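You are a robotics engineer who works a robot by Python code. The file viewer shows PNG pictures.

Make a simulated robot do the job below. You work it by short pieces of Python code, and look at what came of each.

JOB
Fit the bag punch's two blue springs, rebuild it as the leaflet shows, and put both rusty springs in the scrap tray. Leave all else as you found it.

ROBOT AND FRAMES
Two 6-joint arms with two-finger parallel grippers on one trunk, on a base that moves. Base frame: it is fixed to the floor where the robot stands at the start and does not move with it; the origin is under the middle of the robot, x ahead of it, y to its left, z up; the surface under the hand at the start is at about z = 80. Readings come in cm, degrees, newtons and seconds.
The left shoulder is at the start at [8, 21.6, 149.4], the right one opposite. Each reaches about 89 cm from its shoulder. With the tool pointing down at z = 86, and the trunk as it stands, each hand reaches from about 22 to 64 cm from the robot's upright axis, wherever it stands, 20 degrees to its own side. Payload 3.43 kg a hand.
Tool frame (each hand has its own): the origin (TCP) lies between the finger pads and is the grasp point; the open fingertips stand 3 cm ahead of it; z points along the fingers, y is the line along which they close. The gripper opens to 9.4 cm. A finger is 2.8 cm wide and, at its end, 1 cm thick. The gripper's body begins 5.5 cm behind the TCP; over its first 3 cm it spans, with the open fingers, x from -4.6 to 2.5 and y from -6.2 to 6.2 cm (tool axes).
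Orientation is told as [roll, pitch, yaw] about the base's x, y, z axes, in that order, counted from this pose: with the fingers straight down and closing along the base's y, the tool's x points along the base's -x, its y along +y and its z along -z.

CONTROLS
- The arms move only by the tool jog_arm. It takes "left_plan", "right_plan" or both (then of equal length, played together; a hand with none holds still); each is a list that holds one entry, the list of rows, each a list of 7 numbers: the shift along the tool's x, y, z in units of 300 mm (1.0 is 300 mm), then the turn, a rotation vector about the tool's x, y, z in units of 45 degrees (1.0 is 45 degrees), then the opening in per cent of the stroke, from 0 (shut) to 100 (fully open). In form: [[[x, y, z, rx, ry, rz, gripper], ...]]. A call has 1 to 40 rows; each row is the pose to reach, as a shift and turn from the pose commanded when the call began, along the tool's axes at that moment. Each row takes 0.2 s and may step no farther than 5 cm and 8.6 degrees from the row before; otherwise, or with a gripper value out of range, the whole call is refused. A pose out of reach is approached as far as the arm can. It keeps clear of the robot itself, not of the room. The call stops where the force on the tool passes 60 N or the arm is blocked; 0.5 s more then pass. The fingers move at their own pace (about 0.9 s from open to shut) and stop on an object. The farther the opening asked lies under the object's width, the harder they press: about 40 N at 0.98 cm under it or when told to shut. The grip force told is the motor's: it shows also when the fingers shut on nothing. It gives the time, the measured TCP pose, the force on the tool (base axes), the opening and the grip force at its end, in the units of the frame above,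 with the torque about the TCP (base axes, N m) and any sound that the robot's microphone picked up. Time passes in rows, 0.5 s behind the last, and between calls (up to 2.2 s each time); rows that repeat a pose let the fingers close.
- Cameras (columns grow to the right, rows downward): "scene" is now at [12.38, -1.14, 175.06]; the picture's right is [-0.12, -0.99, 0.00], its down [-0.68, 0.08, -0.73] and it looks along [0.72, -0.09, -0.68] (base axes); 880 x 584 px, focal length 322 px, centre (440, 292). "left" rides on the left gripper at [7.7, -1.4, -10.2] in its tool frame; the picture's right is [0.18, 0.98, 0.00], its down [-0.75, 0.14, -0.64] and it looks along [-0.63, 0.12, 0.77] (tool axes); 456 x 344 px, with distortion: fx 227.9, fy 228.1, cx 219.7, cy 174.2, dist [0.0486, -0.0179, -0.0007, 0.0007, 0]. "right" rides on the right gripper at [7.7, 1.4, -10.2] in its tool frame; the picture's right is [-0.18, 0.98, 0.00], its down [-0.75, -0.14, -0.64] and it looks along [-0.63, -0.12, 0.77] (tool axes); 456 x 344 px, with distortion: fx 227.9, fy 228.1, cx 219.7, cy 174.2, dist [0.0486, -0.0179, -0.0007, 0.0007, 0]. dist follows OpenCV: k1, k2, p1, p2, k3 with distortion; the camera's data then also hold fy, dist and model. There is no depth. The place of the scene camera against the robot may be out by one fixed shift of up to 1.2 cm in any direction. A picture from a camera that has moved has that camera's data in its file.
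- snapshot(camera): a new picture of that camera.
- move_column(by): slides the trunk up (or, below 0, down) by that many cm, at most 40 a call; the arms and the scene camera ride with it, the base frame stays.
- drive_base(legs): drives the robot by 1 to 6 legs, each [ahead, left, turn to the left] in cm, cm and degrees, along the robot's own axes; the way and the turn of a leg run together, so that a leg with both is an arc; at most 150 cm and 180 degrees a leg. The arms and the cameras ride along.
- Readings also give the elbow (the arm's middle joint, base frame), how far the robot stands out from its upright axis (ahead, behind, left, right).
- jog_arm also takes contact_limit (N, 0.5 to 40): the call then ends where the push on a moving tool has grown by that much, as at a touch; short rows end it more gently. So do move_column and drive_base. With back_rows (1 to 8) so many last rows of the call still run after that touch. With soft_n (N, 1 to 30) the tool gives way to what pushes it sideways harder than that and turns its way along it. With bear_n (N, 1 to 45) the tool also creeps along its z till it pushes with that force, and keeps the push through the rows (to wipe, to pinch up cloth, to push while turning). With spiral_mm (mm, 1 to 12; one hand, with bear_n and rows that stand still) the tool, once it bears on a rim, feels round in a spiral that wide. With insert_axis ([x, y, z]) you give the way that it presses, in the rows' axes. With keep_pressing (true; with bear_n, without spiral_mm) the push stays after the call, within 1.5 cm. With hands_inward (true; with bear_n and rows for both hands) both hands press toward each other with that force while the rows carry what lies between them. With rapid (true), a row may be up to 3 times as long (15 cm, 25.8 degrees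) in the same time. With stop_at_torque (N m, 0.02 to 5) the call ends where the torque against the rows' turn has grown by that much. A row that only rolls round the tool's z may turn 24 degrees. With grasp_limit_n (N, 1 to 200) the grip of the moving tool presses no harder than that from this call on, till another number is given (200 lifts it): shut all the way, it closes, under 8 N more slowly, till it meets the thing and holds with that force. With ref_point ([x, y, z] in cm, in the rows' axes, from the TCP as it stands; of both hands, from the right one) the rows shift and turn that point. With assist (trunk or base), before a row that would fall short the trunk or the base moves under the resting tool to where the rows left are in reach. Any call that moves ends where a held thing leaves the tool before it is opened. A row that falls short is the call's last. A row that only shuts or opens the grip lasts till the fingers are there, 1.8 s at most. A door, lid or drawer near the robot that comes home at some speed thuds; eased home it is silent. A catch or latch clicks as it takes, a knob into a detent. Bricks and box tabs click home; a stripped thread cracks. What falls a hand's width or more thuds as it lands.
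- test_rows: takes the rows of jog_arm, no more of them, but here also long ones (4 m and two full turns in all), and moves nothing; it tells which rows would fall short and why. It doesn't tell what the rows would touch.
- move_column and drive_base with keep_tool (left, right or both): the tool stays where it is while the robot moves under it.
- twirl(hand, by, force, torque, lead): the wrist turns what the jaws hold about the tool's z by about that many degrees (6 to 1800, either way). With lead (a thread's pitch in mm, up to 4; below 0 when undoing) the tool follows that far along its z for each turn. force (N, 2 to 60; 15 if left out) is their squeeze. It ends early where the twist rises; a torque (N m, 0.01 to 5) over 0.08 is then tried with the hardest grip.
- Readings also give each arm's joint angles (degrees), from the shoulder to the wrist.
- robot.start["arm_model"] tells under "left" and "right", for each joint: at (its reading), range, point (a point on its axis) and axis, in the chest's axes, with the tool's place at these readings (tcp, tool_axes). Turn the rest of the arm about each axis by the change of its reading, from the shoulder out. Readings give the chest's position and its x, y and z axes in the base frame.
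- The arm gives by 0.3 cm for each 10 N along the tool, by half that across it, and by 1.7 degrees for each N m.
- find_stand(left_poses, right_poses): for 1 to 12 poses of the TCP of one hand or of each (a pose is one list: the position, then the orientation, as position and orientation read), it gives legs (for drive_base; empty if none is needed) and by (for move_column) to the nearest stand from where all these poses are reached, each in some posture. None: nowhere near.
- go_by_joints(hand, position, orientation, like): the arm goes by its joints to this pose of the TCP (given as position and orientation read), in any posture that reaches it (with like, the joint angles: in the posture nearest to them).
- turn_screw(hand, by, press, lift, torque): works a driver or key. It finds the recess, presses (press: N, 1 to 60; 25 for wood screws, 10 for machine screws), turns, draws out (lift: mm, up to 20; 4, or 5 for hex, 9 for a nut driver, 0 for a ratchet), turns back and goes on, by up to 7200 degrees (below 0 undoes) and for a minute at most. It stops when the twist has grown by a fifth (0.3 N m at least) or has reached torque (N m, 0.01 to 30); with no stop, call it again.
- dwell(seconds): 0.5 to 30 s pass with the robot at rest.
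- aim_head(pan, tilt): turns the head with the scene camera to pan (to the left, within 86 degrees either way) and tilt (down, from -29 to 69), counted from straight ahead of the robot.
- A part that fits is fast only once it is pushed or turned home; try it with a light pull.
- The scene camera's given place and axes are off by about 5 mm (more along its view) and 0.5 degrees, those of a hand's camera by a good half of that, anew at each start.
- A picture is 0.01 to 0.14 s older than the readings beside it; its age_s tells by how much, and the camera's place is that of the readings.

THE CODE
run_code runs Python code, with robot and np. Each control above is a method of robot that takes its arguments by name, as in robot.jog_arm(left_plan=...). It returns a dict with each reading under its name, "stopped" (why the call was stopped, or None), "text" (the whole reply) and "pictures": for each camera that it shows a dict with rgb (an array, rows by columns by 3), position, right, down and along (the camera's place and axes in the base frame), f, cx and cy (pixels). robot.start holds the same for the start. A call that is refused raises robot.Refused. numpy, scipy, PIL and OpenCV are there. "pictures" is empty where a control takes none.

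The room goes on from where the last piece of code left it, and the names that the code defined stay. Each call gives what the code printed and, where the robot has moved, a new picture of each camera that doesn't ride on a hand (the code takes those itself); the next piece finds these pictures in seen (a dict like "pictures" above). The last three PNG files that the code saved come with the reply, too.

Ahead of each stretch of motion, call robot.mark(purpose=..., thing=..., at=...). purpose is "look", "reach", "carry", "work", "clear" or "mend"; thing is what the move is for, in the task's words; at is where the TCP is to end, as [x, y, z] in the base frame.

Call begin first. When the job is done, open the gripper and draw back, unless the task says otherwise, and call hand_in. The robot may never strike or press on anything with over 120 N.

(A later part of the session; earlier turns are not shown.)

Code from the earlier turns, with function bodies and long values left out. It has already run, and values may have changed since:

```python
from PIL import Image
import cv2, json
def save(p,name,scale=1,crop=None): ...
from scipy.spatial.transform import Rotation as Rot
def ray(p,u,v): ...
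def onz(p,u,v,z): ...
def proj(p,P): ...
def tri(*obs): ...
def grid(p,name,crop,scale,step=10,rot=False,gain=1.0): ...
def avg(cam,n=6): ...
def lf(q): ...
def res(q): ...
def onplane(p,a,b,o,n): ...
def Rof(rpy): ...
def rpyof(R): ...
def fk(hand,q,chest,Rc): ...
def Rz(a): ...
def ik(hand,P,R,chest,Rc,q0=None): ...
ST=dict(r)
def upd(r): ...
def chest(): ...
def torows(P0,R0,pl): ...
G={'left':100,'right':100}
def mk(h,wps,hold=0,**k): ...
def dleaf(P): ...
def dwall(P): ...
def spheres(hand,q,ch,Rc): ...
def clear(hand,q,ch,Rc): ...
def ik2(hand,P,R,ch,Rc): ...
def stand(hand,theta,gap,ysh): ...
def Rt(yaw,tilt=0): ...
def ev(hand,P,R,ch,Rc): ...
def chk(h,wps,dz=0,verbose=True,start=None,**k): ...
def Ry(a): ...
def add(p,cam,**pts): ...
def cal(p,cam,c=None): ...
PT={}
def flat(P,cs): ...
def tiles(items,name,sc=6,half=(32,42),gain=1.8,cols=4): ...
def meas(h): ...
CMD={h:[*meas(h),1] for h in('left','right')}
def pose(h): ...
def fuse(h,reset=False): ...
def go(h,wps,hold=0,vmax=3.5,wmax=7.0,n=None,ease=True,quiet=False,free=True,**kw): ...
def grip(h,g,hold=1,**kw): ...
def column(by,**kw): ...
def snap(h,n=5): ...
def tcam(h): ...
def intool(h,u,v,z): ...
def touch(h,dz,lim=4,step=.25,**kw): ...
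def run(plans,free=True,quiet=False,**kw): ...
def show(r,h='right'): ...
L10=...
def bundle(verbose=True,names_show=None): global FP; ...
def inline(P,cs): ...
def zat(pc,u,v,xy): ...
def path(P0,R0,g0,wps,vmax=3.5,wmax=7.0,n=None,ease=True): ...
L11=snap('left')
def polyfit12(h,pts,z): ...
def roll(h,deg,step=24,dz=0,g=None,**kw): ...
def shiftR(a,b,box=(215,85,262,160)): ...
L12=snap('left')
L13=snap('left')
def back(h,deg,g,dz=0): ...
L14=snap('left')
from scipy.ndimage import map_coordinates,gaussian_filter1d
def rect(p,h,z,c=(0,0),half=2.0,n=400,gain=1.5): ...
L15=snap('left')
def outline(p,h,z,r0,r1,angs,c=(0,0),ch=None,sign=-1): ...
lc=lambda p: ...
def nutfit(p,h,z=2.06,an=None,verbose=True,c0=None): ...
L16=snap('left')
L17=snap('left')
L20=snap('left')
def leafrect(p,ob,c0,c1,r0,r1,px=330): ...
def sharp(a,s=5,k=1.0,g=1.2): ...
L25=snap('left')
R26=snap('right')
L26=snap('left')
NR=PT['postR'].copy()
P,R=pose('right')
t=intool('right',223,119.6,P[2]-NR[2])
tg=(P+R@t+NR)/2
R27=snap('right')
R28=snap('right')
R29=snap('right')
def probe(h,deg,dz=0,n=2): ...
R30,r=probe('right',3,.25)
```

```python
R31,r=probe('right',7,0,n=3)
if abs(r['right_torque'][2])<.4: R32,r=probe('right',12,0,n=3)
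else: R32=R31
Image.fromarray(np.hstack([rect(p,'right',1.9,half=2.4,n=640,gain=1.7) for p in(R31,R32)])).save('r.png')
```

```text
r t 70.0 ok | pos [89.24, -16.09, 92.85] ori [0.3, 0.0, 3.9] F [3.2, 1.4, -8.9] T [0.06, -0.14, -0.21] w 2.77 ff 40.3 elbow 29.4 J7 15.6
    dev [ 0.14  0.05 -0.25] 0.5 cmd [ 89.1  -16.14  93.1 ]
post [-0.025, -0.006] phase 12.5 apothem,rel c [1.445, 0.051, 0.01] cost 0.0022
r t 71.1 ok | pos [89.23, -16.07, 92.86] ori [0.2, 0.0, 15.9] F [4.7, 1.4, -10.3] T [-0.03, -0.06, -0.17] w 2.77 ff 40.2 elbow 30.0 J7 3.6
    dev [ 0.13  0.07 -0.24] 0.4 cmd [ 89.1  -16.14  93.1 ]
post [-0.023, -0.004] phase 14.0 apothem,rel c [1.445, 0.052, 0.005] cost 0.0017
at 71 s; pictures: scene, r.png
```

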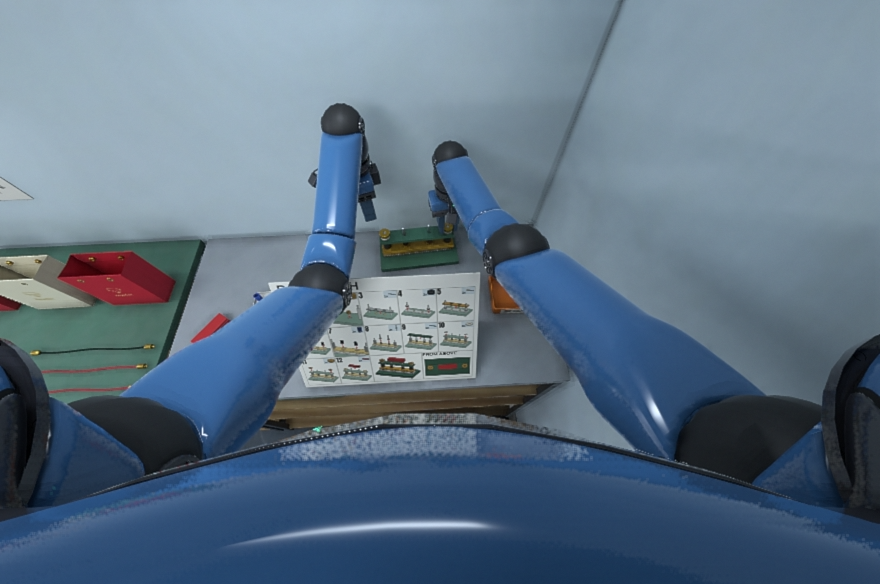

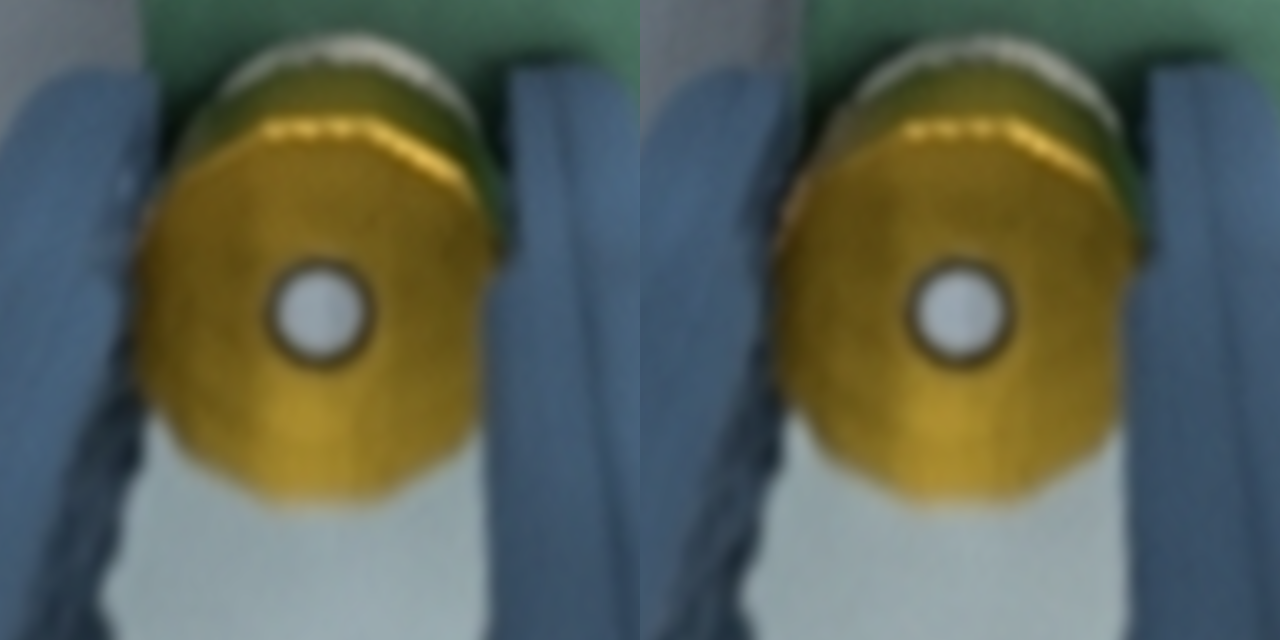

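```python
P,R=pose('right')
r=go('right',[(P+[.08,.03,.55],Rt(15.9),None)],n=3,ease=False,hold=3,free=False);R33=snap('right');nutfit(R33,'right',1.9)
Image.fromarray(np.hstack([rect(p,'right',1.9,half=2.4,n=640,gain=1.7) for p in(R32,R33)])).save('r.png')
```

```text
r t 72.4 ok | pos [89.01, -16.2, 92.66] ori [0.2, 0.2, 15.8] F [4.5, 2.1, -16.2] T [0.0, -0.15, -0.17] w 2.77 ff 40.1 elbow 30.6 J7 3.8
    dev [-0.17 -0.09 -0.99] 0.3 cmd [ 89.01 -16.2   92.66]
post [0.053, 0.008] phase 13.0 apothem,rel c [1.445, 0.067, 0.008] cost 0.0022
at 72 s; pictures: scene, r.png
```

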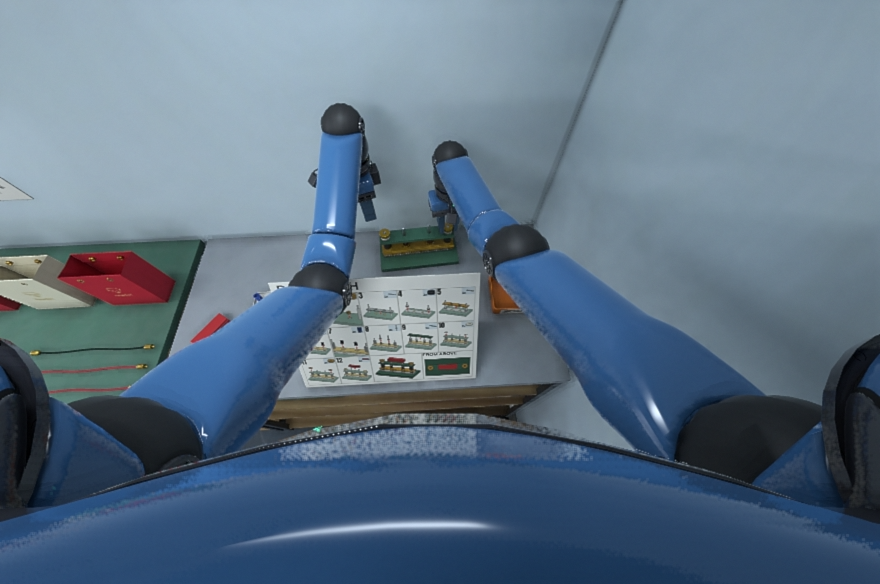

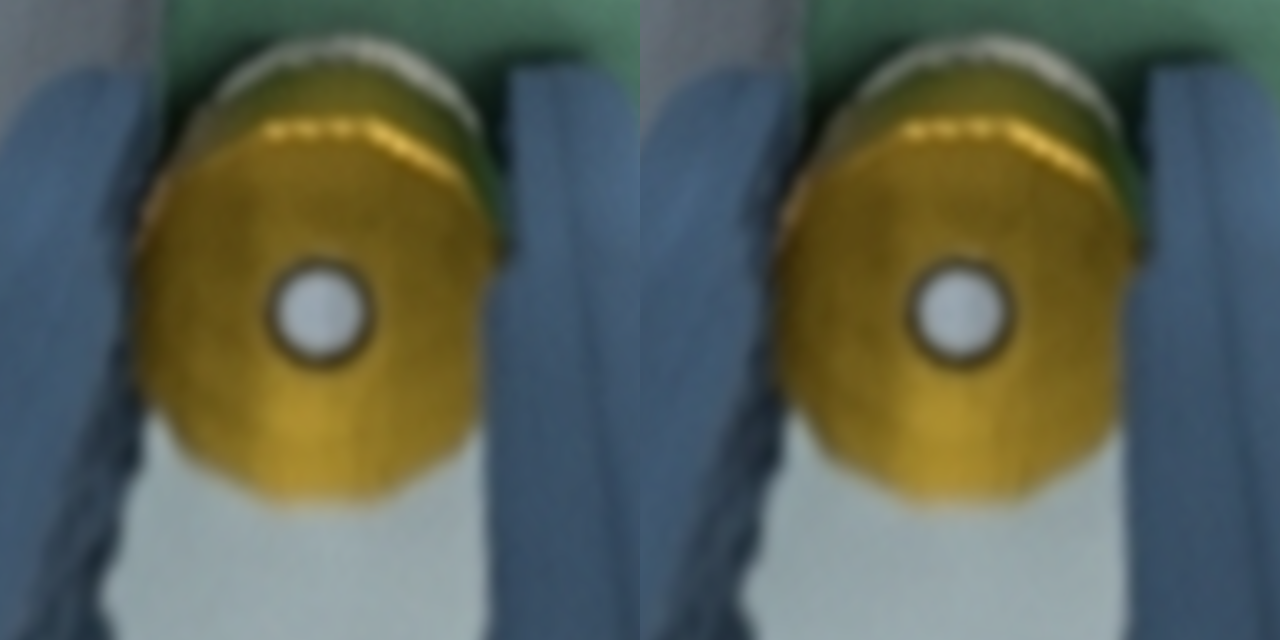

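```python
import inspect
def run(plans,free=True,quiet=False,**kw):
    r=upd(robot.jog_arm(**{h+'_plan':[rows] for h,rows in plans.items()},**kw))
    for h,rows in plans.items():
        G[h]=rows[-1][6];P,R,n=CMD[h];X=np.array(rows);x=X[-1];Pm,Rm=meas(h)
        if np.linalg.norm(x[:3])*30>15: n=min(n,1)
        if r['stopped']:
            Z=np.vstack([np.zeros(7),X]);t=np.linspace(0,len(X),len(X)*50+1);D=np.array([np.interp(t,np.arange(len(Z)),Z[:,i]) for i in range(7)]).T
            m=np.r_[R.T@(Pm-P)/30,Rot.from_matrix(R.T@Rm).as_rotvec(degrees=True)/45]
            x=D[np.argmin(np.linalg.norm((D[:,:6]-m)*[30,30,30,9,9,9],axis=1))]
        CMD[h]=[P+R@x[:3]*30,R@Rot.from_rotvec(x[3:6]*45,degrees=True).as_matrix(),n]
        dev=Pm-CMD[h][0];da=np.degrees(Rot.from_matrix(Rm@CMD[h][1].T).magnitude());F=np.linalg.norm(r[h+'_ft_force'])
        if 'bear_n' in kw or 'soft_n' in kw or (F<4 and(np.linalg.norm(dev)>.7 or da>2.5)) or 'is now the measured' in str(r['stopped']): fuse(h,True)
        elif free and F<3: fuse(h)
        if not quiet: show(r,h);print('    dev',dev.round(2),round(da,1),'cmd',CMD[h][0])
    return r
CMD['right']=[np.array([89.18,-16.11,93.65]),Rt(15.9),3]
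for i in range(2):
    P,R=pose('right')
    r=go('right',[(P+[.05,.03,.45],None,None)],n=2,ease=False,hold=2,free=False);R34=snap('right');c,b=nutfit(R34,'right',1.9)
    if abs(r['right_ft_force'][2])>29 or abs(r['right_ft_force'][2])<12 or abs(c[0]-.053)>.08: break
Image.fromarray(np.hstack([rect(p,'right',1.9,half=2.4,n=640,gain=1.7) for p in(R33,R34)])).save('r.png')
```

```text
r t 73.3 ok | pos [89.1, -16.1, 92.89] ori [0.2, 0.3, 15.9] F [-0.8, 0.8, -26.2] T [-0.02, -0.02, -0.13] w 2.7 ff 39.9 elbow 30.8 J7 3.8
    dev [-0.13 -0.02 -1.21] 0.4 cmd [ 89.23 -16.08  94.1 ]
post [0.119, 0.019] phase 7.0 apothem,rel c [1.445, 0.082, -0.012] cost 0.0047
r t 74.6 STOP | pos [89.37, -15.8, 94.95] ori [0.1, -0.2, 16.1] F [0.1, -0.7, 0.3] T [-0.01, 0.0, 0.0] w 0.04 ff 22.5 elbow 32.7 J7 3.5
   >> ['stopped in row 4 (right hand): the held thing left the tool; the commanded pose is now the measured one']
    dev [0.09 0.25 0.4 ] 0.3 cmd [ 89.37 -15.8   94.95]
post [0.001, -0.088] phase 20.0 apothem,rel c [1.445, 0.015, 0.107] cost 0.0586
at 75 s; pictures: scene, r.png
```

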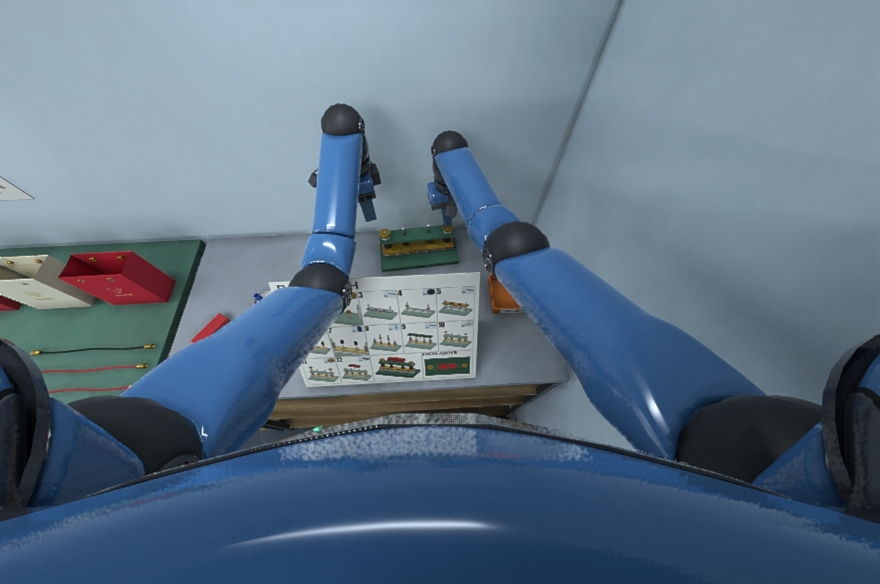

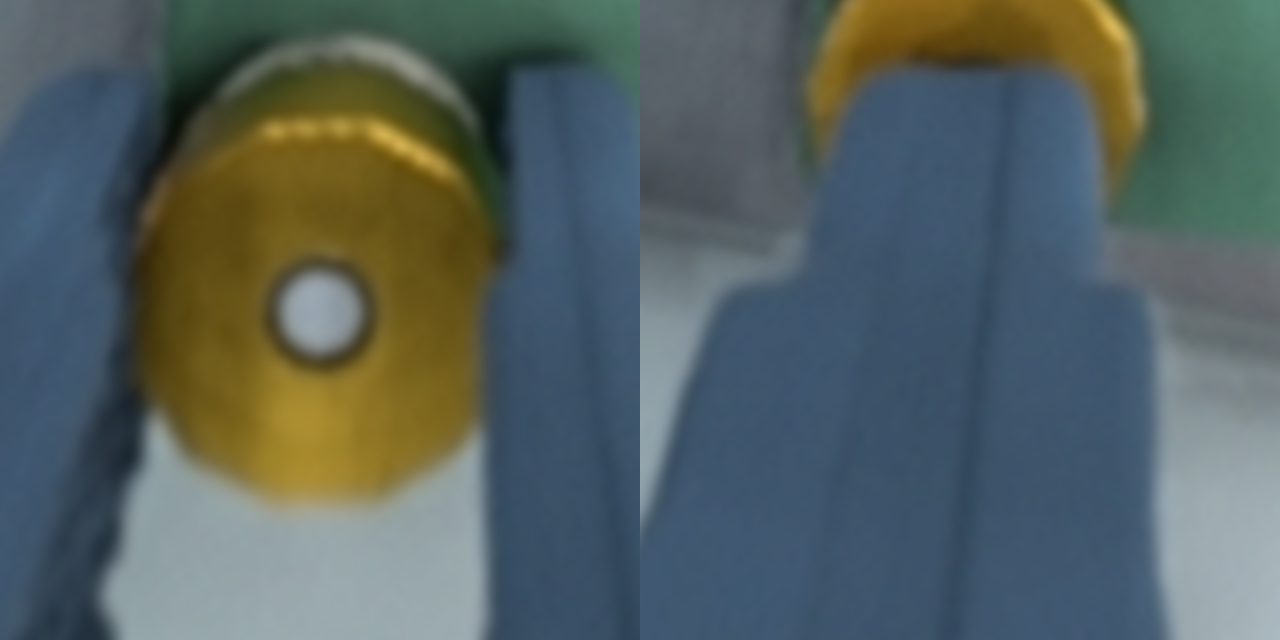

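```python
robot.mark(purpose='mend',thing='right brass nut, grip again',at=[NR[0],NR[1],92.65])
r=grip('right',44,hold=0,quiet=True)
r=go('right',[([89.1,-16.13,92.65],Rt(-44),None)],wmax=8.2)
R35=snap('right');nutfit(R35,'right',1.85)
Image.fromarray(np.hstack([rect(p,'right',1.9,half=2.4,n=640,gain=1.7) for p in(R27,R35)])).save('r.png')
```

```text
r t 77.5 ok | pos [89.05, -16.3, 92.53] ori [-0.1, -0.1, -44.0] F [-0.1, -0.8, 0.5] T [-0.01, 0.04, 0.03] w 4.14 ff 0.1 elbow 26.0 J7 63.6
    dev [-0.05 -0.17 -0.12] 0.1 cmd [ 89.07 -16.21  92.59]
post [0.048, -0.029] phase 9.5 apothem,rel c [1.445, 0.017, 0.04] cost 0.0062
at 78 s; pictures: scene, r.png
```

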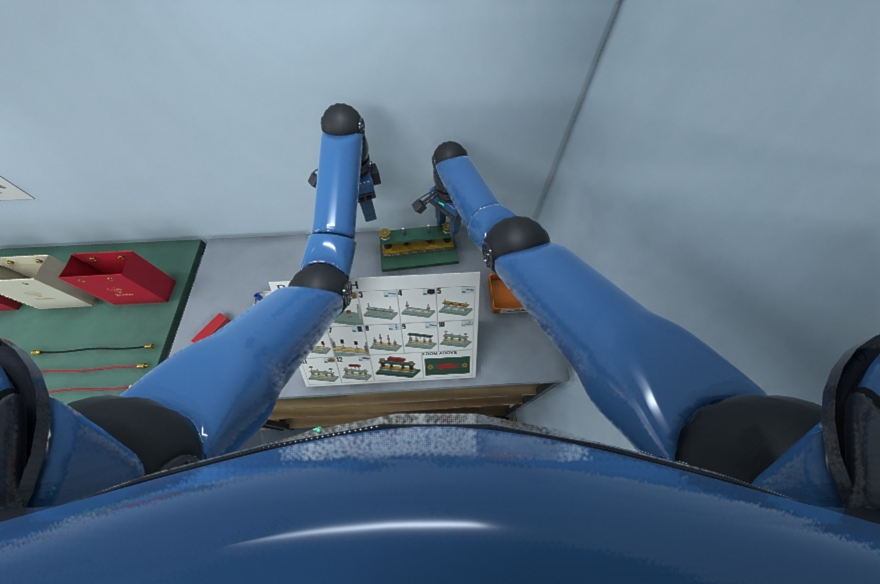

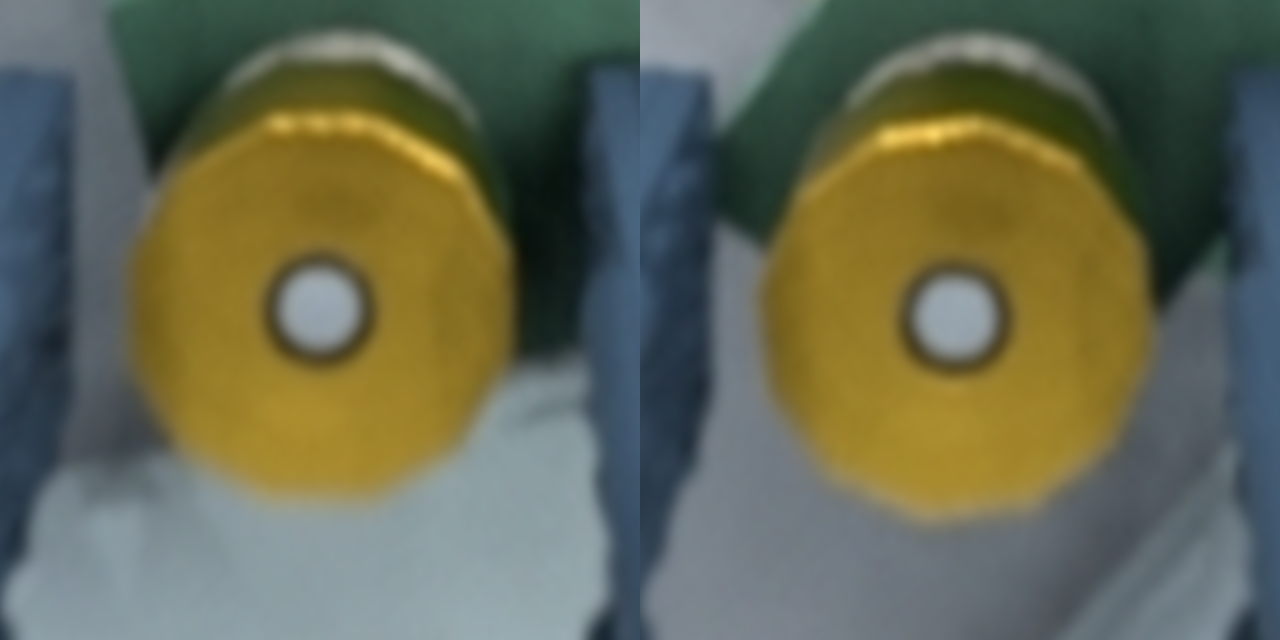

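```python
robot.mark(purpose='work',thing='right brass nut, undo',at=[NR[0],NR[1],92.65])
r=run({'right':[[0,0,0,0,0,-7/45,44.],[0,0,0,0,0,-7/45,0.]]},free=False)
RS=[]
for i in range(4):
    p,r=probe('right',16,.15 if i==0 else 0,n=3);RS.append(p)
    if abs(r['right_torque'][2])>.3: break
Image.fromarray(np.hstack([rect(p,'right',1.9,half=2.4,n=400,gain=1.7) for p in RS])).save('r.png')
```

```text
r t 78.4 ok | pos [89.09, -16.28, 92.59] ori [-0.1, -0.1, -36.9] F [1.6, 3.1, -0.7] T [-0.04, -0.03, 0.05] w 2.81 ff 40.9 elbow 27.1 J7 56.5
    dev [ 0.02 -0.07  0.  ] 0.1 cmd [ 89.07 -16.21  92.59]
r t 79.5 ok | pos [89.25, -16.3, 92.59] ori [0.1, -0.1, -21.3] F [3.0, 2.2, -1.1] T [0.0, -0.02, -0.19] w 2.69 ff 40.0 elbow 27.4 J7 40.9
    dev [ 0.18 -0.09 -0.15] 0.4 cmd [ 89.07 -16.21  92.74]
post [0.218, 0.015] phase 21.5 apothem,rel c [1.445, 0.072, -0.044] cost 0.0072
r t 80.6 ok | pos [89.27, -16.25, 92.59] ori [0.2, -0.1, -5.2] F [1.8, 3.1, -1.2] T [-0.01, 0.0, -0.18] w 2.69 ff 39.7 elbow 27.3 J7 24.7
    dev [ 0.2  -0.04 -0.15] 0.3 cmd [ 89.07 -16.21  92.74]
post [0.226, 0.015] phase 22.0 apothem,rel c [1.445, 0.085, 0.0] cost 0.0015
r t 81.7 ok | pos [89.09, -16.11, 92.6] ori [0.0, 0.0, 10.9] F [3.0, 4.1, -1.3] T [-0.08, -0.02, -0.07] w 2.69 ff 39.9 elbow 27.0 J7 8.6
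    dev [ 0.02  0.1  -0.14] 0.1 cmd [ 89.07 -16.21  92.74]
post [0.228, 0.017] phase 21.5 apothem,rel c [1.445, 0.085, 0.006] cost 0.0021
r t 82.8 ok | pos [89.06, -16.07, 92.61] ori [0.1, -0.6, 26.8] F [5.8, 6.4, -0.4] T [-0.03, -0.02, -0.08] w 2.69 ff 39.8 elbow 28.9 J7 -7.3
    dev [-0.01  0.14 -0.13] 0.7 cmd [ 89.07 -16.21  92.74]
post [0.225, 0.015] phase 22.0 apothem,rel c [1.445, 0.086, 0.0] cost 0.0024
at 83 s; pictures: scene, r.png
```

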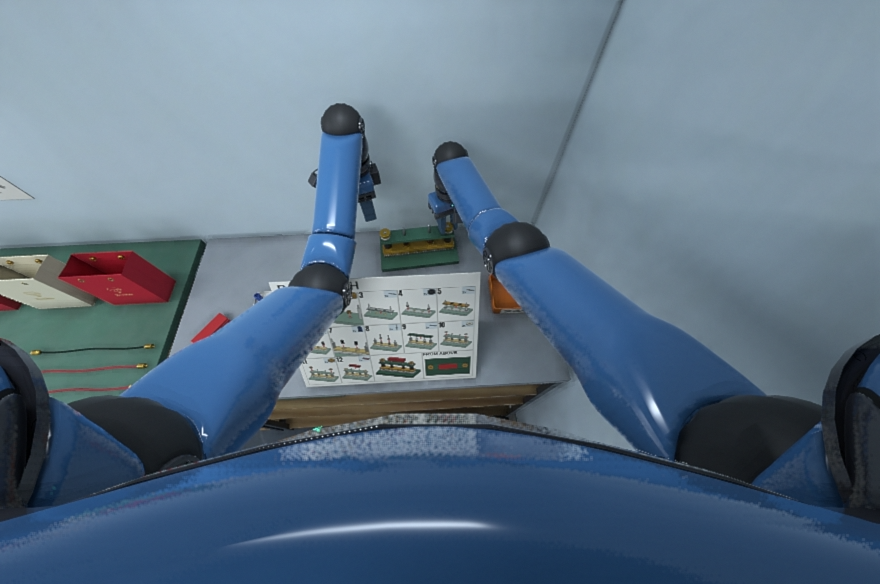

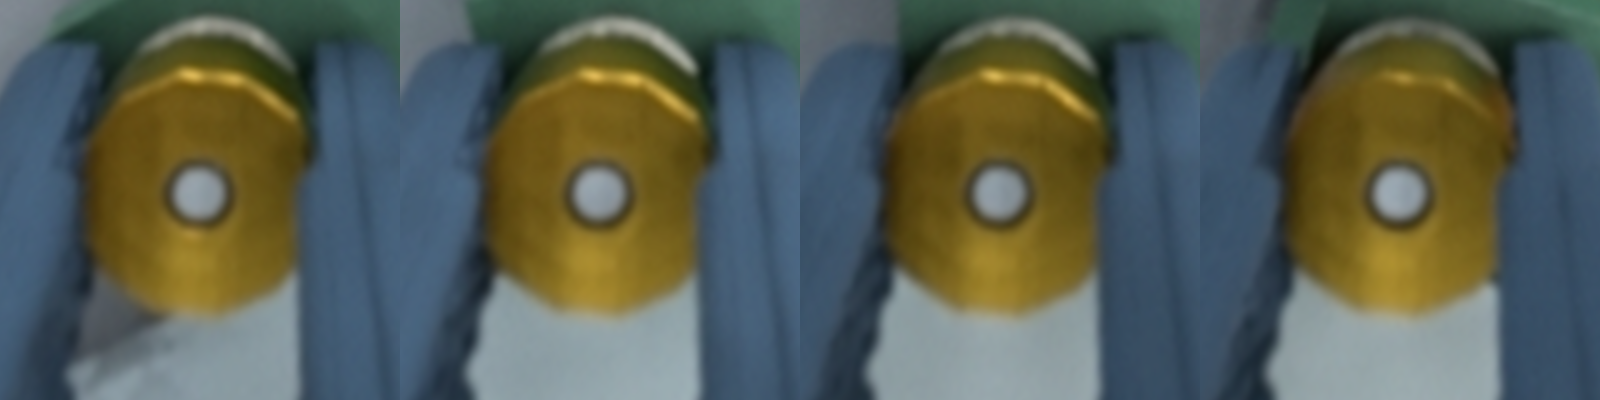

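```python
def ringoff(p,h,z):
    an=np.arange(0,360,5.);A=np.c_[np.ones(len(an)),np.cos(np.radians(an)),np.sin(np.radians(an))]
    img=p['rgb'].astype(float);g=img[...,2]/(img[...,0]+5)*(img[...,2]>60);m=cv2.GaussianBlur((img[...,2]*g).astype(np.float32),(0,0),2)
    c=np.array([0.,0.]);u0,v0=proj(tcam(h),[0,0,z])[0].astype(int);w=m[v0-9:v0+10,u0-7:u0+8];j,i=np.unravel_index(w.argmax(),w.shape);c=intool(h,u0-7+i,v0-9+j,z)[:2]
    def edge(f,r0,r1,sign,c):
        rs=np.linspace(r0,r1,121);out=[]
        for a in np.radians(an):
            uv=proj(tcam(h),np.c_[c[0]+rs*np.cos(a),c[1]+rs*np.sin(a),np.full(len(rs),z)])
            v=map_coordinates(f,[uv[:,1],uv[:,0]],order=3);gr=np.clip(np.gradient(v)*sign,0,None)**3;out.append((gr*rs).sum()/gr.sum())
        return np.linalg.lstsq(A,np.array(out),rcond=None)[0]
    for it in range(3): cp=edge(img[...,2],.15,.45,-1,c);c=c+cp[1:]
    ch=edge(img[...,0]-img[...,2],.25,.6,1,c);ch2=edge(img[...,0],.36,.6,1,c)
    return 'post r %.3f c %s | hole r %.3f rel %s | r %.3f rel %s'%(cp[0],c.round(3).tolist(),ch[0],ch[1:].round(3).tolist(),ch2[0],ch2[1:].round(3).tolist())
for nm,p in[('R27 0',R27),('R28 0',R28),('R30 3',R30),('R31 10',R31),('R32 22',R32),('R33 22',R33),('R35 29',R35)]+[('RS',p) for p in RS]: print(nm,ringoff(p,'right',1.9))
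for nm,p in[('L11 0',L11),('L12',L12),('L13',L13),('L16',L16),('L17',L17),('L20',L20),('L25',L25)]: print(nm,ringoff(p,'left',2.0))
```

```text
R27 0 post r 0.302 c [0.08, -0.003] | hole r 0.386 rel [0.002, 0.003] | r 0.436 rel [-0.007, 0.002]
R28 0 post r 0.305 c [0.042, 0.0] | hole r 0.381 rel [0.001, 0.0] | r 0.438 rel [-0.006, 0.001]
R30 3 post r 0.302 c [0.05, 0.007] | hole r 0.379 rel [0.002, -0.002] | r 0.436 rel [-0.006, -0.001]
R31 10 post r 0.305 c [0.051, 0.004] | hole r 0.381 rel [0.002, -0.003] | r 0.437 rel [-0.008, 0.0]
R32 22 post r 0.303 c [0.053, 0.006] | hole r 0.381 rel [0.0, -0.001] | r 0.436 rel [-0.009, 0.0]
R33 22 post r 0.304 c [0.053, 0.006] | hole r 0.381 rel [0.0, 0.001] | r 0.436 rel [-0.009, 0.0]
R35 29 post r 0.305 c [0.016, -0.032] | hole r 0.387 rel [0.002, -0.004] | r 0.439 rel [-0.006, -0.002]
RS post r 0.305 c [0.074, -0.008] | hole r 0.380 rel [0.011, 0.003] | r 0.436 rel [-0.003, -0.001]
RS post r 0.306 c [0.074, -0.007] | hole r 0.385 rel [0.004, 0.0] | r 0.440 rel [-0.012, -0.001]
RS post r 0.307 c [0.076, -0.004] | hole r 0.384 rel [0.002, 0.003] | r 0.439 rel [-0.014, -0.001]
RS post r 0.307 c [0.073, -0.006] | hole r 0.387 rel [-0.001, 0.006] | r 0.438 rel [-0.014, -0.0]
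L11 0 post r 0.298 c [0.048, 0.002] | hole r 0.360 rel [0.001, -0.001] | r 0.421 rel [-0.008, -0.0]
L12 post r 0.299 c [-0.018, -0.018] | hole r 0.358 rel [0.003, 0.0] | r 0.424 rel [-0.006, 0.002]
L13 post r 0.302 c [-0.046, -0.013] | hole r 0.365 rel [-0.003, -0.008] | r 0.427 rel [-0.017, 0.002]
L16 post r 0.299 c [0.042, 0.093] | hole r 0.359 rel [0.001, -0.0] | r 0.425 rel [-0.009, 0.002]
L17 post r 0.304 c [-0.023, -0.001] | hole r 0.361 rel [-0.001, -0.001] | r 0.428 rel [-0.014, 0.001]
L20 post r 0.305 c [-0.205, 0.019] | hole r 0.362 rel [0.005, -0.002] | r 0.431 rel [-0.008, 0.001]
L25 post r 0.299 c [0.023, -0.015] | hole r 0.356 rel [-0.0, 0.0] | r 0.425 rel [-0.009, -0.002]
at 83 s; pictures: none, as the robot has not moved
```

```python
def farfit(p,h,z=1.9,span=38):
    s=ringoff(p,h,z);c=np.array(eval(s.split(' c ')[1].split('|')[0]))
    an=np.arange(180-span,180+span+.1,1.);img=p['rgb'].astype(float);f=cv2.GaussianBlur(img[...,2],(0,0),.3);rs=np.linspace(1.2,1.75,111);rr=[]
    for a in np.radians(an):
        uv=proj(tcam(h),np.c_[c[0]+rs*np.cos(a),c[1]+rs*np.sin(a),np.full(len(rs),z)]);v=map_coordinates(f,[uv[:,1],uv[:,0]],order=3);g=np.clip(np.gradient(v),0,None)**3;rr.append((g*rs).sum()/g.sum())
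    rr=np.array(rr);best=None
    for ph in np.arange(0,30,.25):
        m=1.445/np.cos(np.radians((an-ph)%30-15));A=np.c_[np.cos(np.radians(an)),np.sin(np.radians(an))];x,res=np.linalg.lstsq(A,rr-m,rcond=None)[:2]
        if best is None or res[0]<best[0]: best=(res[0],ph,x)
    return 'phase %.1f rel %s rms %.3f'%(best[1],best[2].round(3).tolist(),np.sqrt(best[0]/len(an)))
for nm,p in[('R27 0',R27),('R28 0',R28),('R29 0',R29),('R30 3',R30),('R31 10',R31),('R32 22',R32),('R33 22',R33),('R35 29',R35)]+[('RS',p) for p in RS]: print(nm,farfit(p,'right'))
for nm,p in[('L10',L10),('L13',L13),('L14',L14),('L15',L15)]: print(nm,farfit(p,'left',2.05 if nm!='L10' else 6.2))
```

```text
R27 0 phase 15.2 rel [0.04, 0.016] rms 0.009
R28 0 phase 15.5 rel [0.025, 0.004] rms 0.007
R29 0 phase 14.5 rel [0.031, 0.002] rms 0.008
R30 3 phase 14.5 rel [0.03, 0.002] rms 0.008
R31 10 phase 14.5 rel [0.027, 0.005] rms 0.007
R32 22 phase 14.2 rel [0.027, 0.001] rms 0.008
R33 22 phase 13.2 rel [0.028, 0.006] rms 0.007
R35 29 phase 7.5 rel [0.056, -0.005] rms 0.007
RS phase 19.0 rel [0.001, -0.007] rms 0.047
RS phase 21.2 rel [0.01, 0.001] rms 0.009
RS phase 21.5 rel [0.008, -0.003] rms 0.008
RS phase 21.5 rel [0.012, -0.003] rms 0.008
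L10 phase 28.5 rel [0.058, -0.003] rms 0.012
L13 phase 11.8 rel [0.013, 0.017] rms 0.008
L14 phase 3.5 rel [0.021, 0.05] rms 0.020
L15 phase 2.8 rel [0.027, 0.052] rms 0.022
at 83 s; pictures: none, as the robot has not moved
```

```python
def turn(h,deg,step=5.5,dz=0,lim=.3,relax=.012,hold=0):
    P,R=pose(h);F=np.array(ST[h+'_ft_force']);F[2]=0;d=R.T@(F*relax+[0,0,dz]);n=int(np.ceil(abs(deg)/step))
    rows=[[*(d*min(1,(i+1)/3)/30),0,0,-deg*(i+1)/n/45,0.] for i in range(n)]
    r=run({h:[[float(x) for x in w] for w in rows+[rows[-1]]*hold]},free=False,stop_at_torque=lim);p=snap(h);print('    ',farfit(p,h));return p,r
for i in range(4):
    p,r=turn('right',16.5,dz=.12 if i==0 else 0,hold=2);RS.append(p)
    if r['stopped'] or abs(r['right_torque'][2])>.3: break
Image.fromarray(np.hstack([rect(p,'right',1.9,half=2.4,n=400,gain=1.7) for p in RS[4:]])).save('r.png')
```

```text
r t 84.0 ok | pos [89.06, -16.18, 92.63] ori [0.1, -0.4, 43.5] F [-0.5, 3.5, 0.3] T [0.08, -0.06, -0.14] w 2.69 ff 39.9 elbow 27.1 J7 -24.0
    dev [-0.08 -0.04 -0.23] 0.5 cmd [ 89.14 -16.14  92.86]
     phase 20.8 rel [0.008, -0.006] rms 0.034
r t 85.0 ok | pos [89.03, -16.15, 92.64] ori [0.1, -0.3, 60.1] F [-0.6, 2.8, -1.6] T [-0.04, -0.09, -0.07] w 2.69 ff 39.9 elbow 26.8 J7 -40.4
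    dev [-0.11 -0.05 -0.22] 0.4 cmd [ 89.14 -16.1   92.86]
     phase 24.0 rel [0.031, -0.037] rms 0.032
r t 86.1 ok | pos [89.01, -15.9, 92.76] ori [0.1, -0.3, 76.3] F [0.9, 4.3, -2.4] T [0.02, -0.09, -0.07] w 2.69 ff 40.6 elbow 27.6 J7 -56.7
    dev [-0.12  0.16 -0.1 ] 0.4 cmd [ 89.13 -16.06  92.86]
     phase 24.2 rel [0.042, -0.067] rms 0.037
r t 87.6 ok | pos [88.96, -15.9, 92.77] ori [0.1, -0.3, 92.9] F [-0.6, 3.4, -2.1] T [0.03, 0.1, -0.14] w 2.69 ff 39.8 elbow 27.7 J7 -73.4
    dev [-0.18  0.11 -0.09] 0.4 cmd [ 89.14 -16.01  92.86]
     phase 23.2 rel [0.054, -0.074] rms 0.016
at 88 s; pictures: scene, r.png
```

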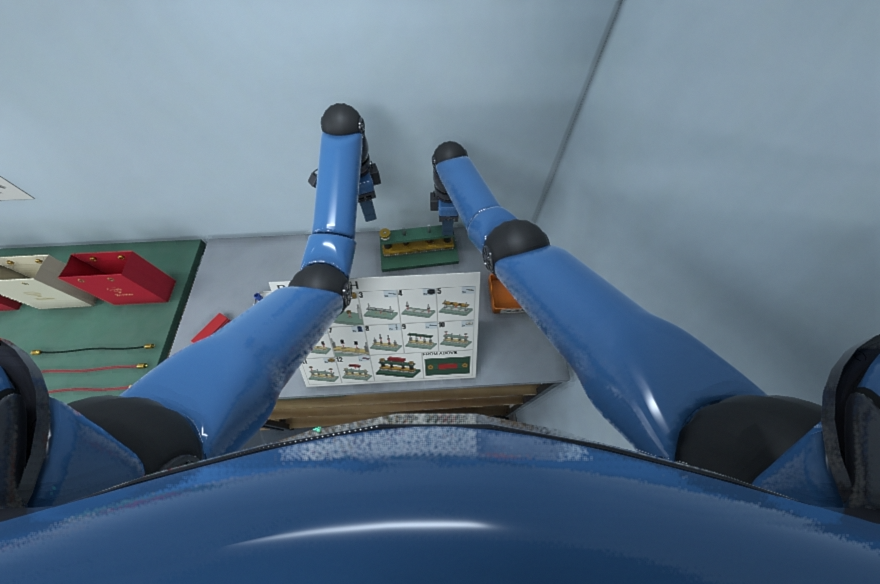

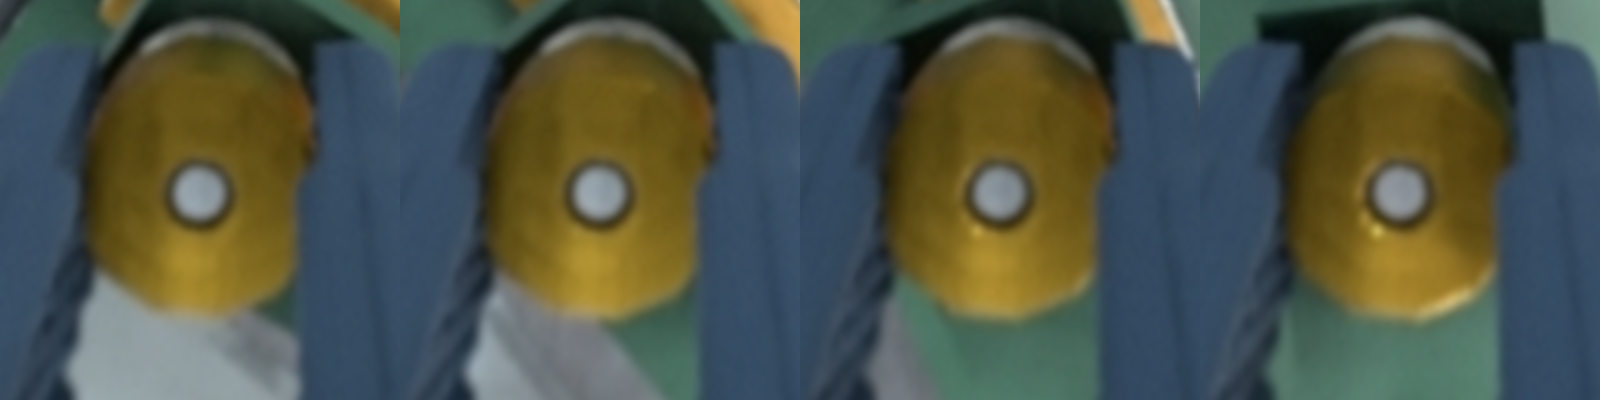

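```python
print(list(ST.keys()));print(r['text'])
L36=snap('left',8);S6=avg('scene',8)
grid(L36,'l.png',(150,40,290,200),7,10,gain=1.3);grid(RS[-1],'r.png',(120,40,340,220),5,10,gain=1.6)
```

```text
['stopped', 'text', 'time_s', 'left_position', 'left_orientation', 'left_ft_force', 'left_torque', 'left_grip_width', 'left_finger_force', 'left_joint angles', 'left_elbow', 'right_position', 'right_orientation', 'right_ft_force', 'right_torque', 'right_grip_width', 'right_finger_force', 'right_joint angles', 'right_elbow', 'trunk travel left (down, up)', 'robot x, y, heading', 'stands out', 'chest position', 'chest axes', 'head pan, tilt', 'pictures', "left joints allow a turn about the tool's z of", "right joints allow a turn about the tool's z of", 'left_mean force', 'right_mean force', 'stopped in row 10 (left hand)', 'stopped in row 4 (left hand)', 'stopped in row 5 (left hand)', 'stopped in row 3 (left hand)', 'stopped in row 7 (right hand)', 'stopped in row 4 (right hand)']
time_s: 87.6
left_position: [85.94, 4.09, 102.42]
left_orientation: [0.1, -0.2, -67.8]
left_ft_force: [-0.3, -0.5, -0.4]
left_mean force: [0.1, 0.28, -0.15]
left_torque: [-0.01, -0.04, 0.0]
left_grip_width: 4.25
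left_finger_force: 0.1
left_joint angles: [-3.6, 41.6, 0.0, 71.2, 0.1, -112.8, -66.0]
left_elbow: [55.08, 4.95, 114.15]
right_position: [88.96, -15.9, 92.77]
right_orientation: [0.1, -0.3, 92.9]
right_ft_force: [-0.6, 3.4, -2.1]
right_mean force: [-0.13, 3.22, -2.15]
right_torque: [0.03, 0.1, -0.14]
right_grip_width: 2.69
right_finger_force: 39.8
right_joint angles: [-17.8, 55.0, 0.0, 27.7, 0.4, -82.6, -73.4]
right_elbow: [59.62, -26.67, 120.99]
right joints allow a turn about the tool's z of: [240.0, -90.0]
trunk travel left (down, up): [-71.9, 12.1]
robot x, y, heading: [21.13, -16.04, 2.1]
stands out: [72.8, 37.8, 37.2, 37.1]
chest position: [21.16, -15.97, 138.6]
chest axes: [[0.9995, 0.0323, -0.0009], [-0.0323, 0.9995, -0.0005], [0.0009, 0.0005, 1.0]]
head pan, tilt: [0.1, 62.0]
at 88 s; pictures: l.png, r.png
```

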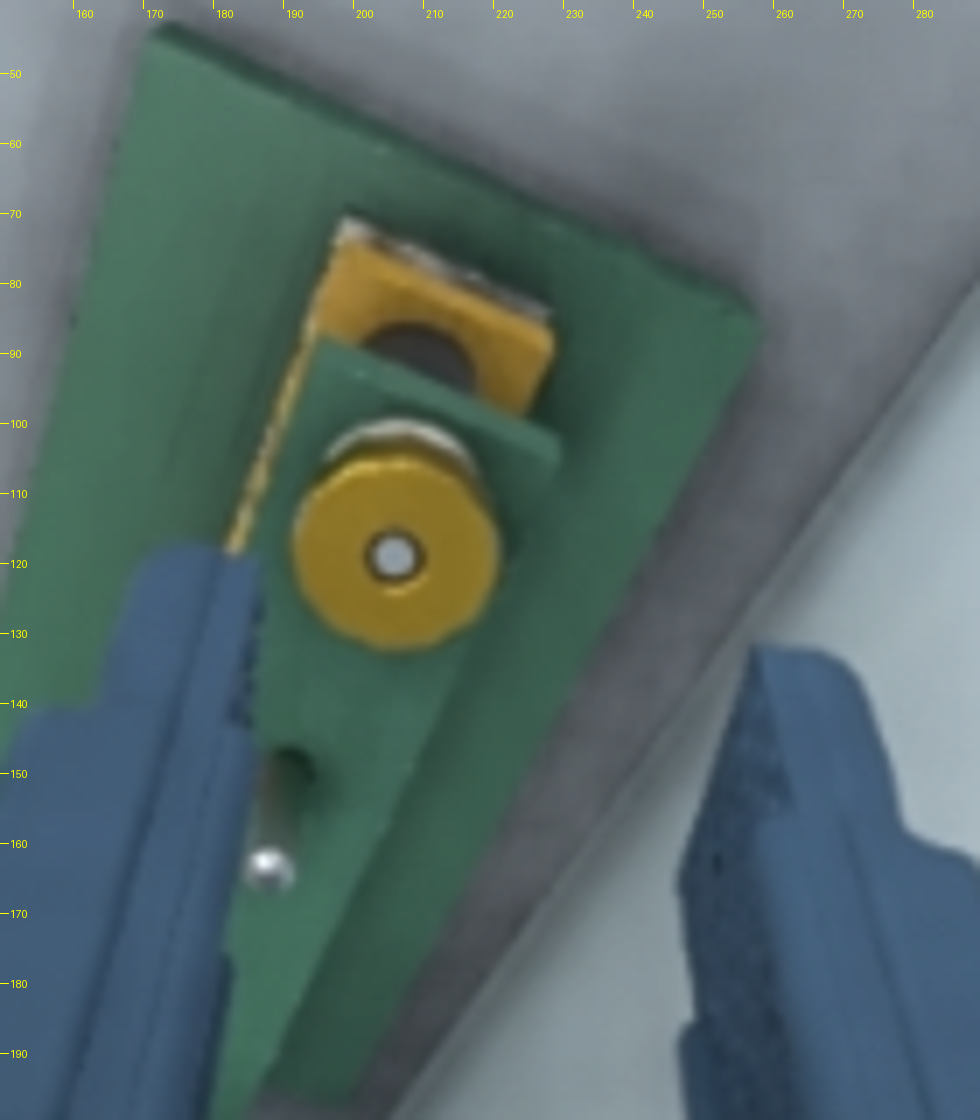

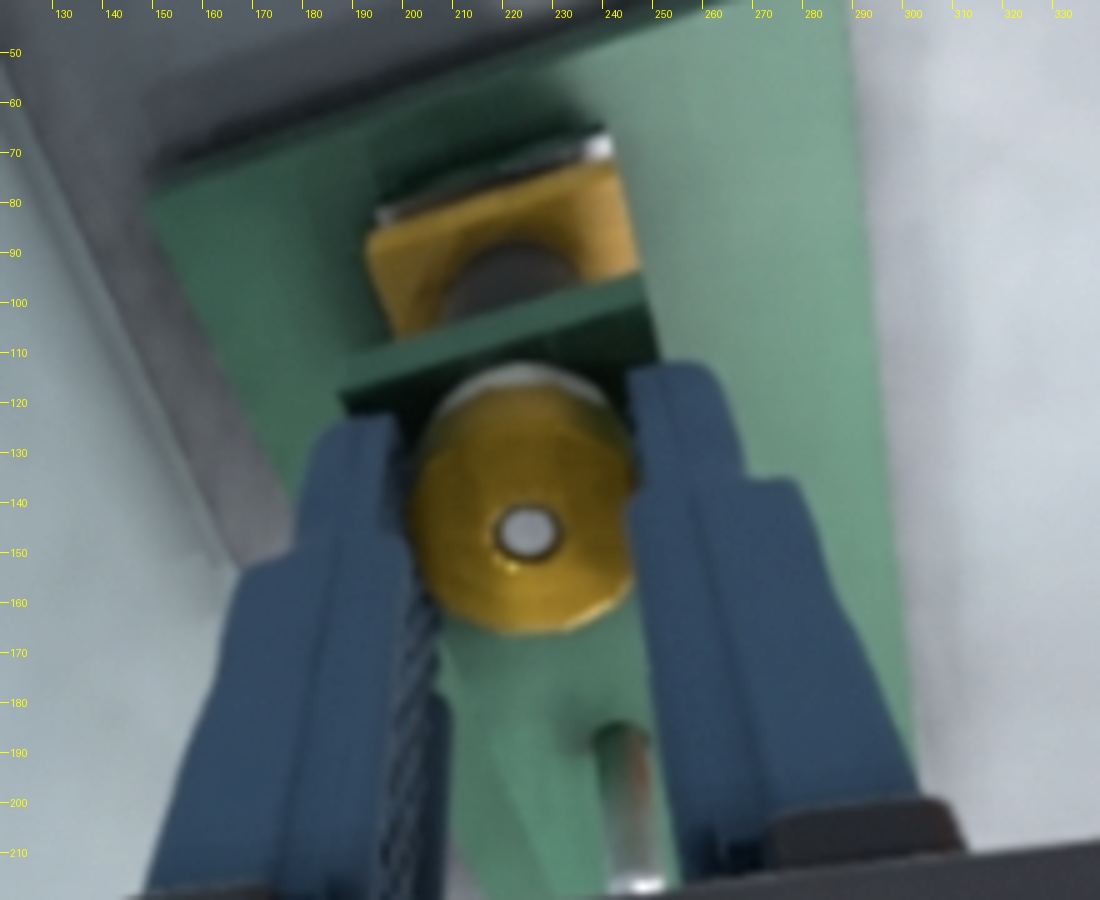

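```python
RS0=RS[-1]
P,R=pose('right')
rows=[[0,0,-min(.65,.22*(i+1))/30,0,0,5*(i+1)/45,0.] for i in range(12)]
r=run({'right':rows+[rows[-1]]*2},free=False,stop_at_torque=.55);R37=snap('right');print(farfit(R37,'right'),r['right_mean force'])
Image.fromarray(np.hstack([rect(p,'right',1.9,half=2.4,n=640,gain=1.7) for p in(RS[3],R37)])).save('r.png')
```

```text
r t 91.4 STOP | pos [89.17, -16.07, 92.69] ori [0.1, -0.3, 48.7] F [2.5, 1.8, 0.3] T [0.05, -0.11, -0.1] w 2.68 ff 39.5 elbow 28.3 J7 -29.1
   >> ['stopped in row 10 (right hand): the torque grew by the amount asked; the commanded pose is now the measured one']
    dev [ 0.03 -0.06 -0.82] 0.4 cmd [ 89.17 -16.07  92.69]
Traceback (most recent call last):
  File "code70", line 5, in <module>
    r=run({'right':rows+[rows[-1]]*2},free=False,stop_at_torque=.55);R37=snap('right');print(farfit(R37,'right'),r['right_mean force'])
                                                                                                                 ~^^^^^^^^^^^^^^^^^^^^
KeyError: 'right_mean force'
at 91 s; pictures: scene
```

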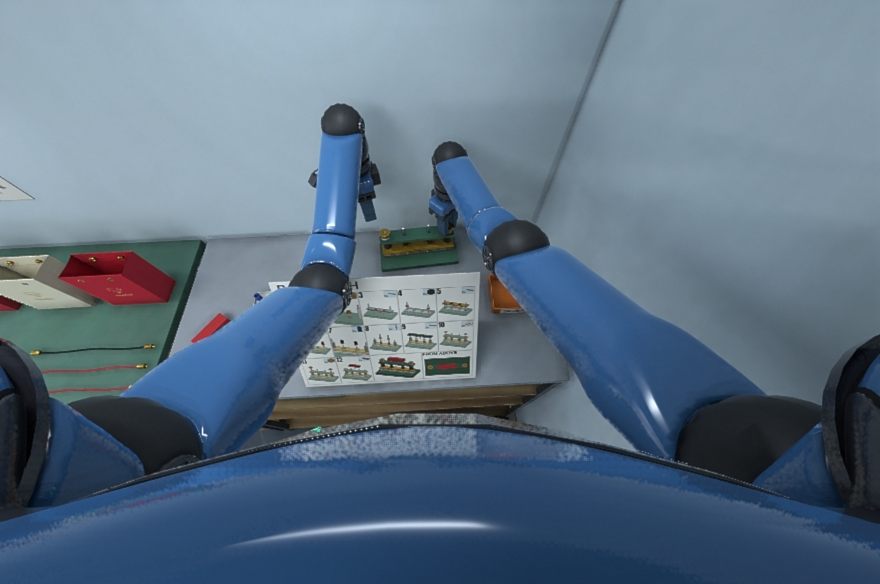

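```python
print(farfit(R37,'right'))
Image.fromarray(np.hstack([rect(p,'right',1.9,half=2.4,n=520,gain=1.7) for p in(RS[4],R37,RS[-1])])).save('r.png')
```

```text
phase 10.0 rel [0.007, -0.011] rms 0.047
at 91 s; pictures: r.png
```

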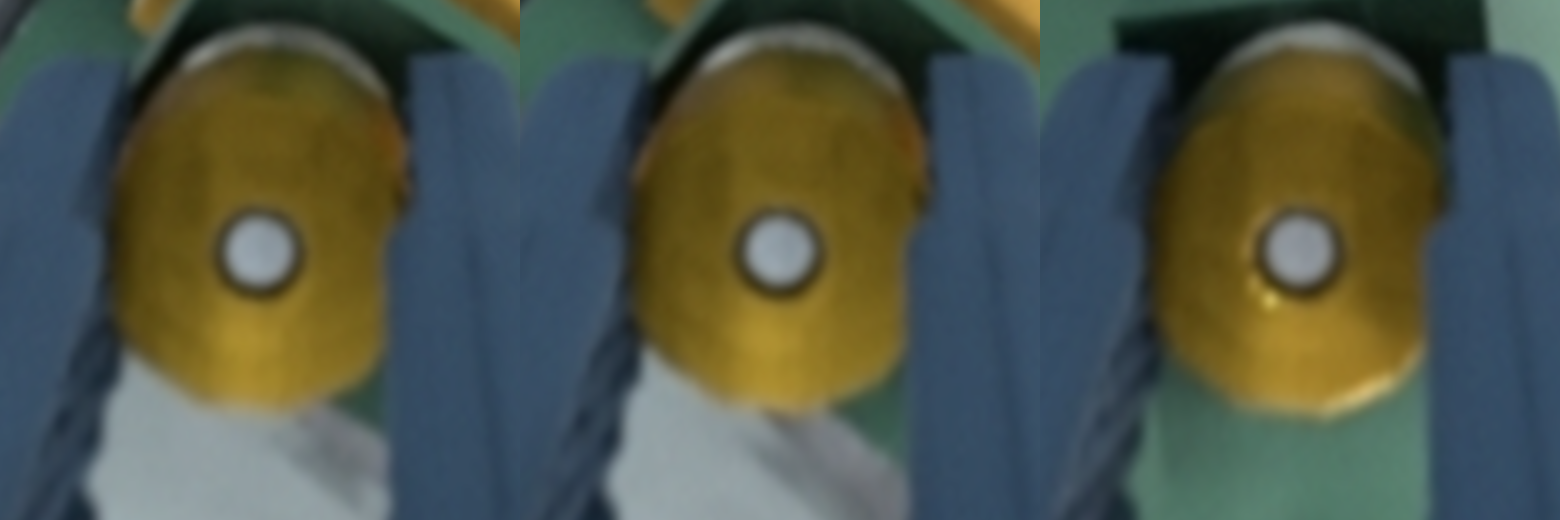

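```python
for p in RS+[R37]: print(ringoff(p,'right',1.9),rpyof(p['meas'][1]).round(1),p['meas'][0])
fig=[]
for p in RS+[R37]:
    a=rect(p,'right',1.9,half=2.4,n=800,gain=2.0);fig.append(a[:,340:460])
Image.fromarray(np.hstack(fig)).save('r.png')
```

```text
post r 0.305 c [0.074, -0.008] | hole r 0.380 rel [0.011, 0.003] | r 0.436 rel [-0.003, -0.001] [  0.1  -0.1 -21.3] [ 89.25 -16.3   92.59]
post r 0.306 c [0.074, -0.007] | hole r 0.385 rel [0.004, 0.0] | r 0.440 rel [-0.012, -0.001] [ 0.2 -0.1 -5.2] [ 89.27 -16.25  92.59]
post r 0.307 c [0.076, -0.004] | hole r 0.384 rel [0.002, 0.003] | r 0.439 rel [-0.014, -0.001] [ 0.   0.  10.9] [ 89.09 -16.11  92.6 ]
post r 0.307 c [0.073, -0.006] | hole r 0.387 rel [-0.001, 0.006] | r 0.438 rel [-0.014, -0.0] [ 0.1 -0.6 26.8] [ 89.06 -16.07  92.61]
post r 0.307 c [0.075, -0.006] | hole r 0.384 rel [-0.003, 0.005] | r 0.438 rel [-0.015, -0.001] [ 0.1 -0.4 43.5] [ 89.06 -16.18  92.63]
post r 0.306 c [0.078, -0.005] | hole r 0.386 rel [-0.005, 0.003] | r 0.436 rel [-0.015, -0.001] [ 0.1 -0.3 60.1] [ 89.03 -16.15  92.64]
post r 0.303 c [0.081, -0.004] | hole r 0.384 rel [-0.004, 0.006] | r 0.432 rel [-0.015, 0.004] [ 0.1 -0.3 76.3] [ 89.01 -15.9   92.76]
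post r 0.304 c [0.084, 0.0] | hole r 0.384 rel [-0.009, 0.005] | r 0.434 rel [-0.021, 0.005] [ 0.1 -0.3 92.9] [ 88.96 -15.9   92.77]
post r 0.304 c [0.079, -0.004] | hole r 0.382 rel [-0.004, 0.005] | r 0.436 rel [-0.016, -0.003] [ 0.1 -0.3 48.7] [ 89.17 -16.07  92.69]
at 91 s; pictures: r.png
```

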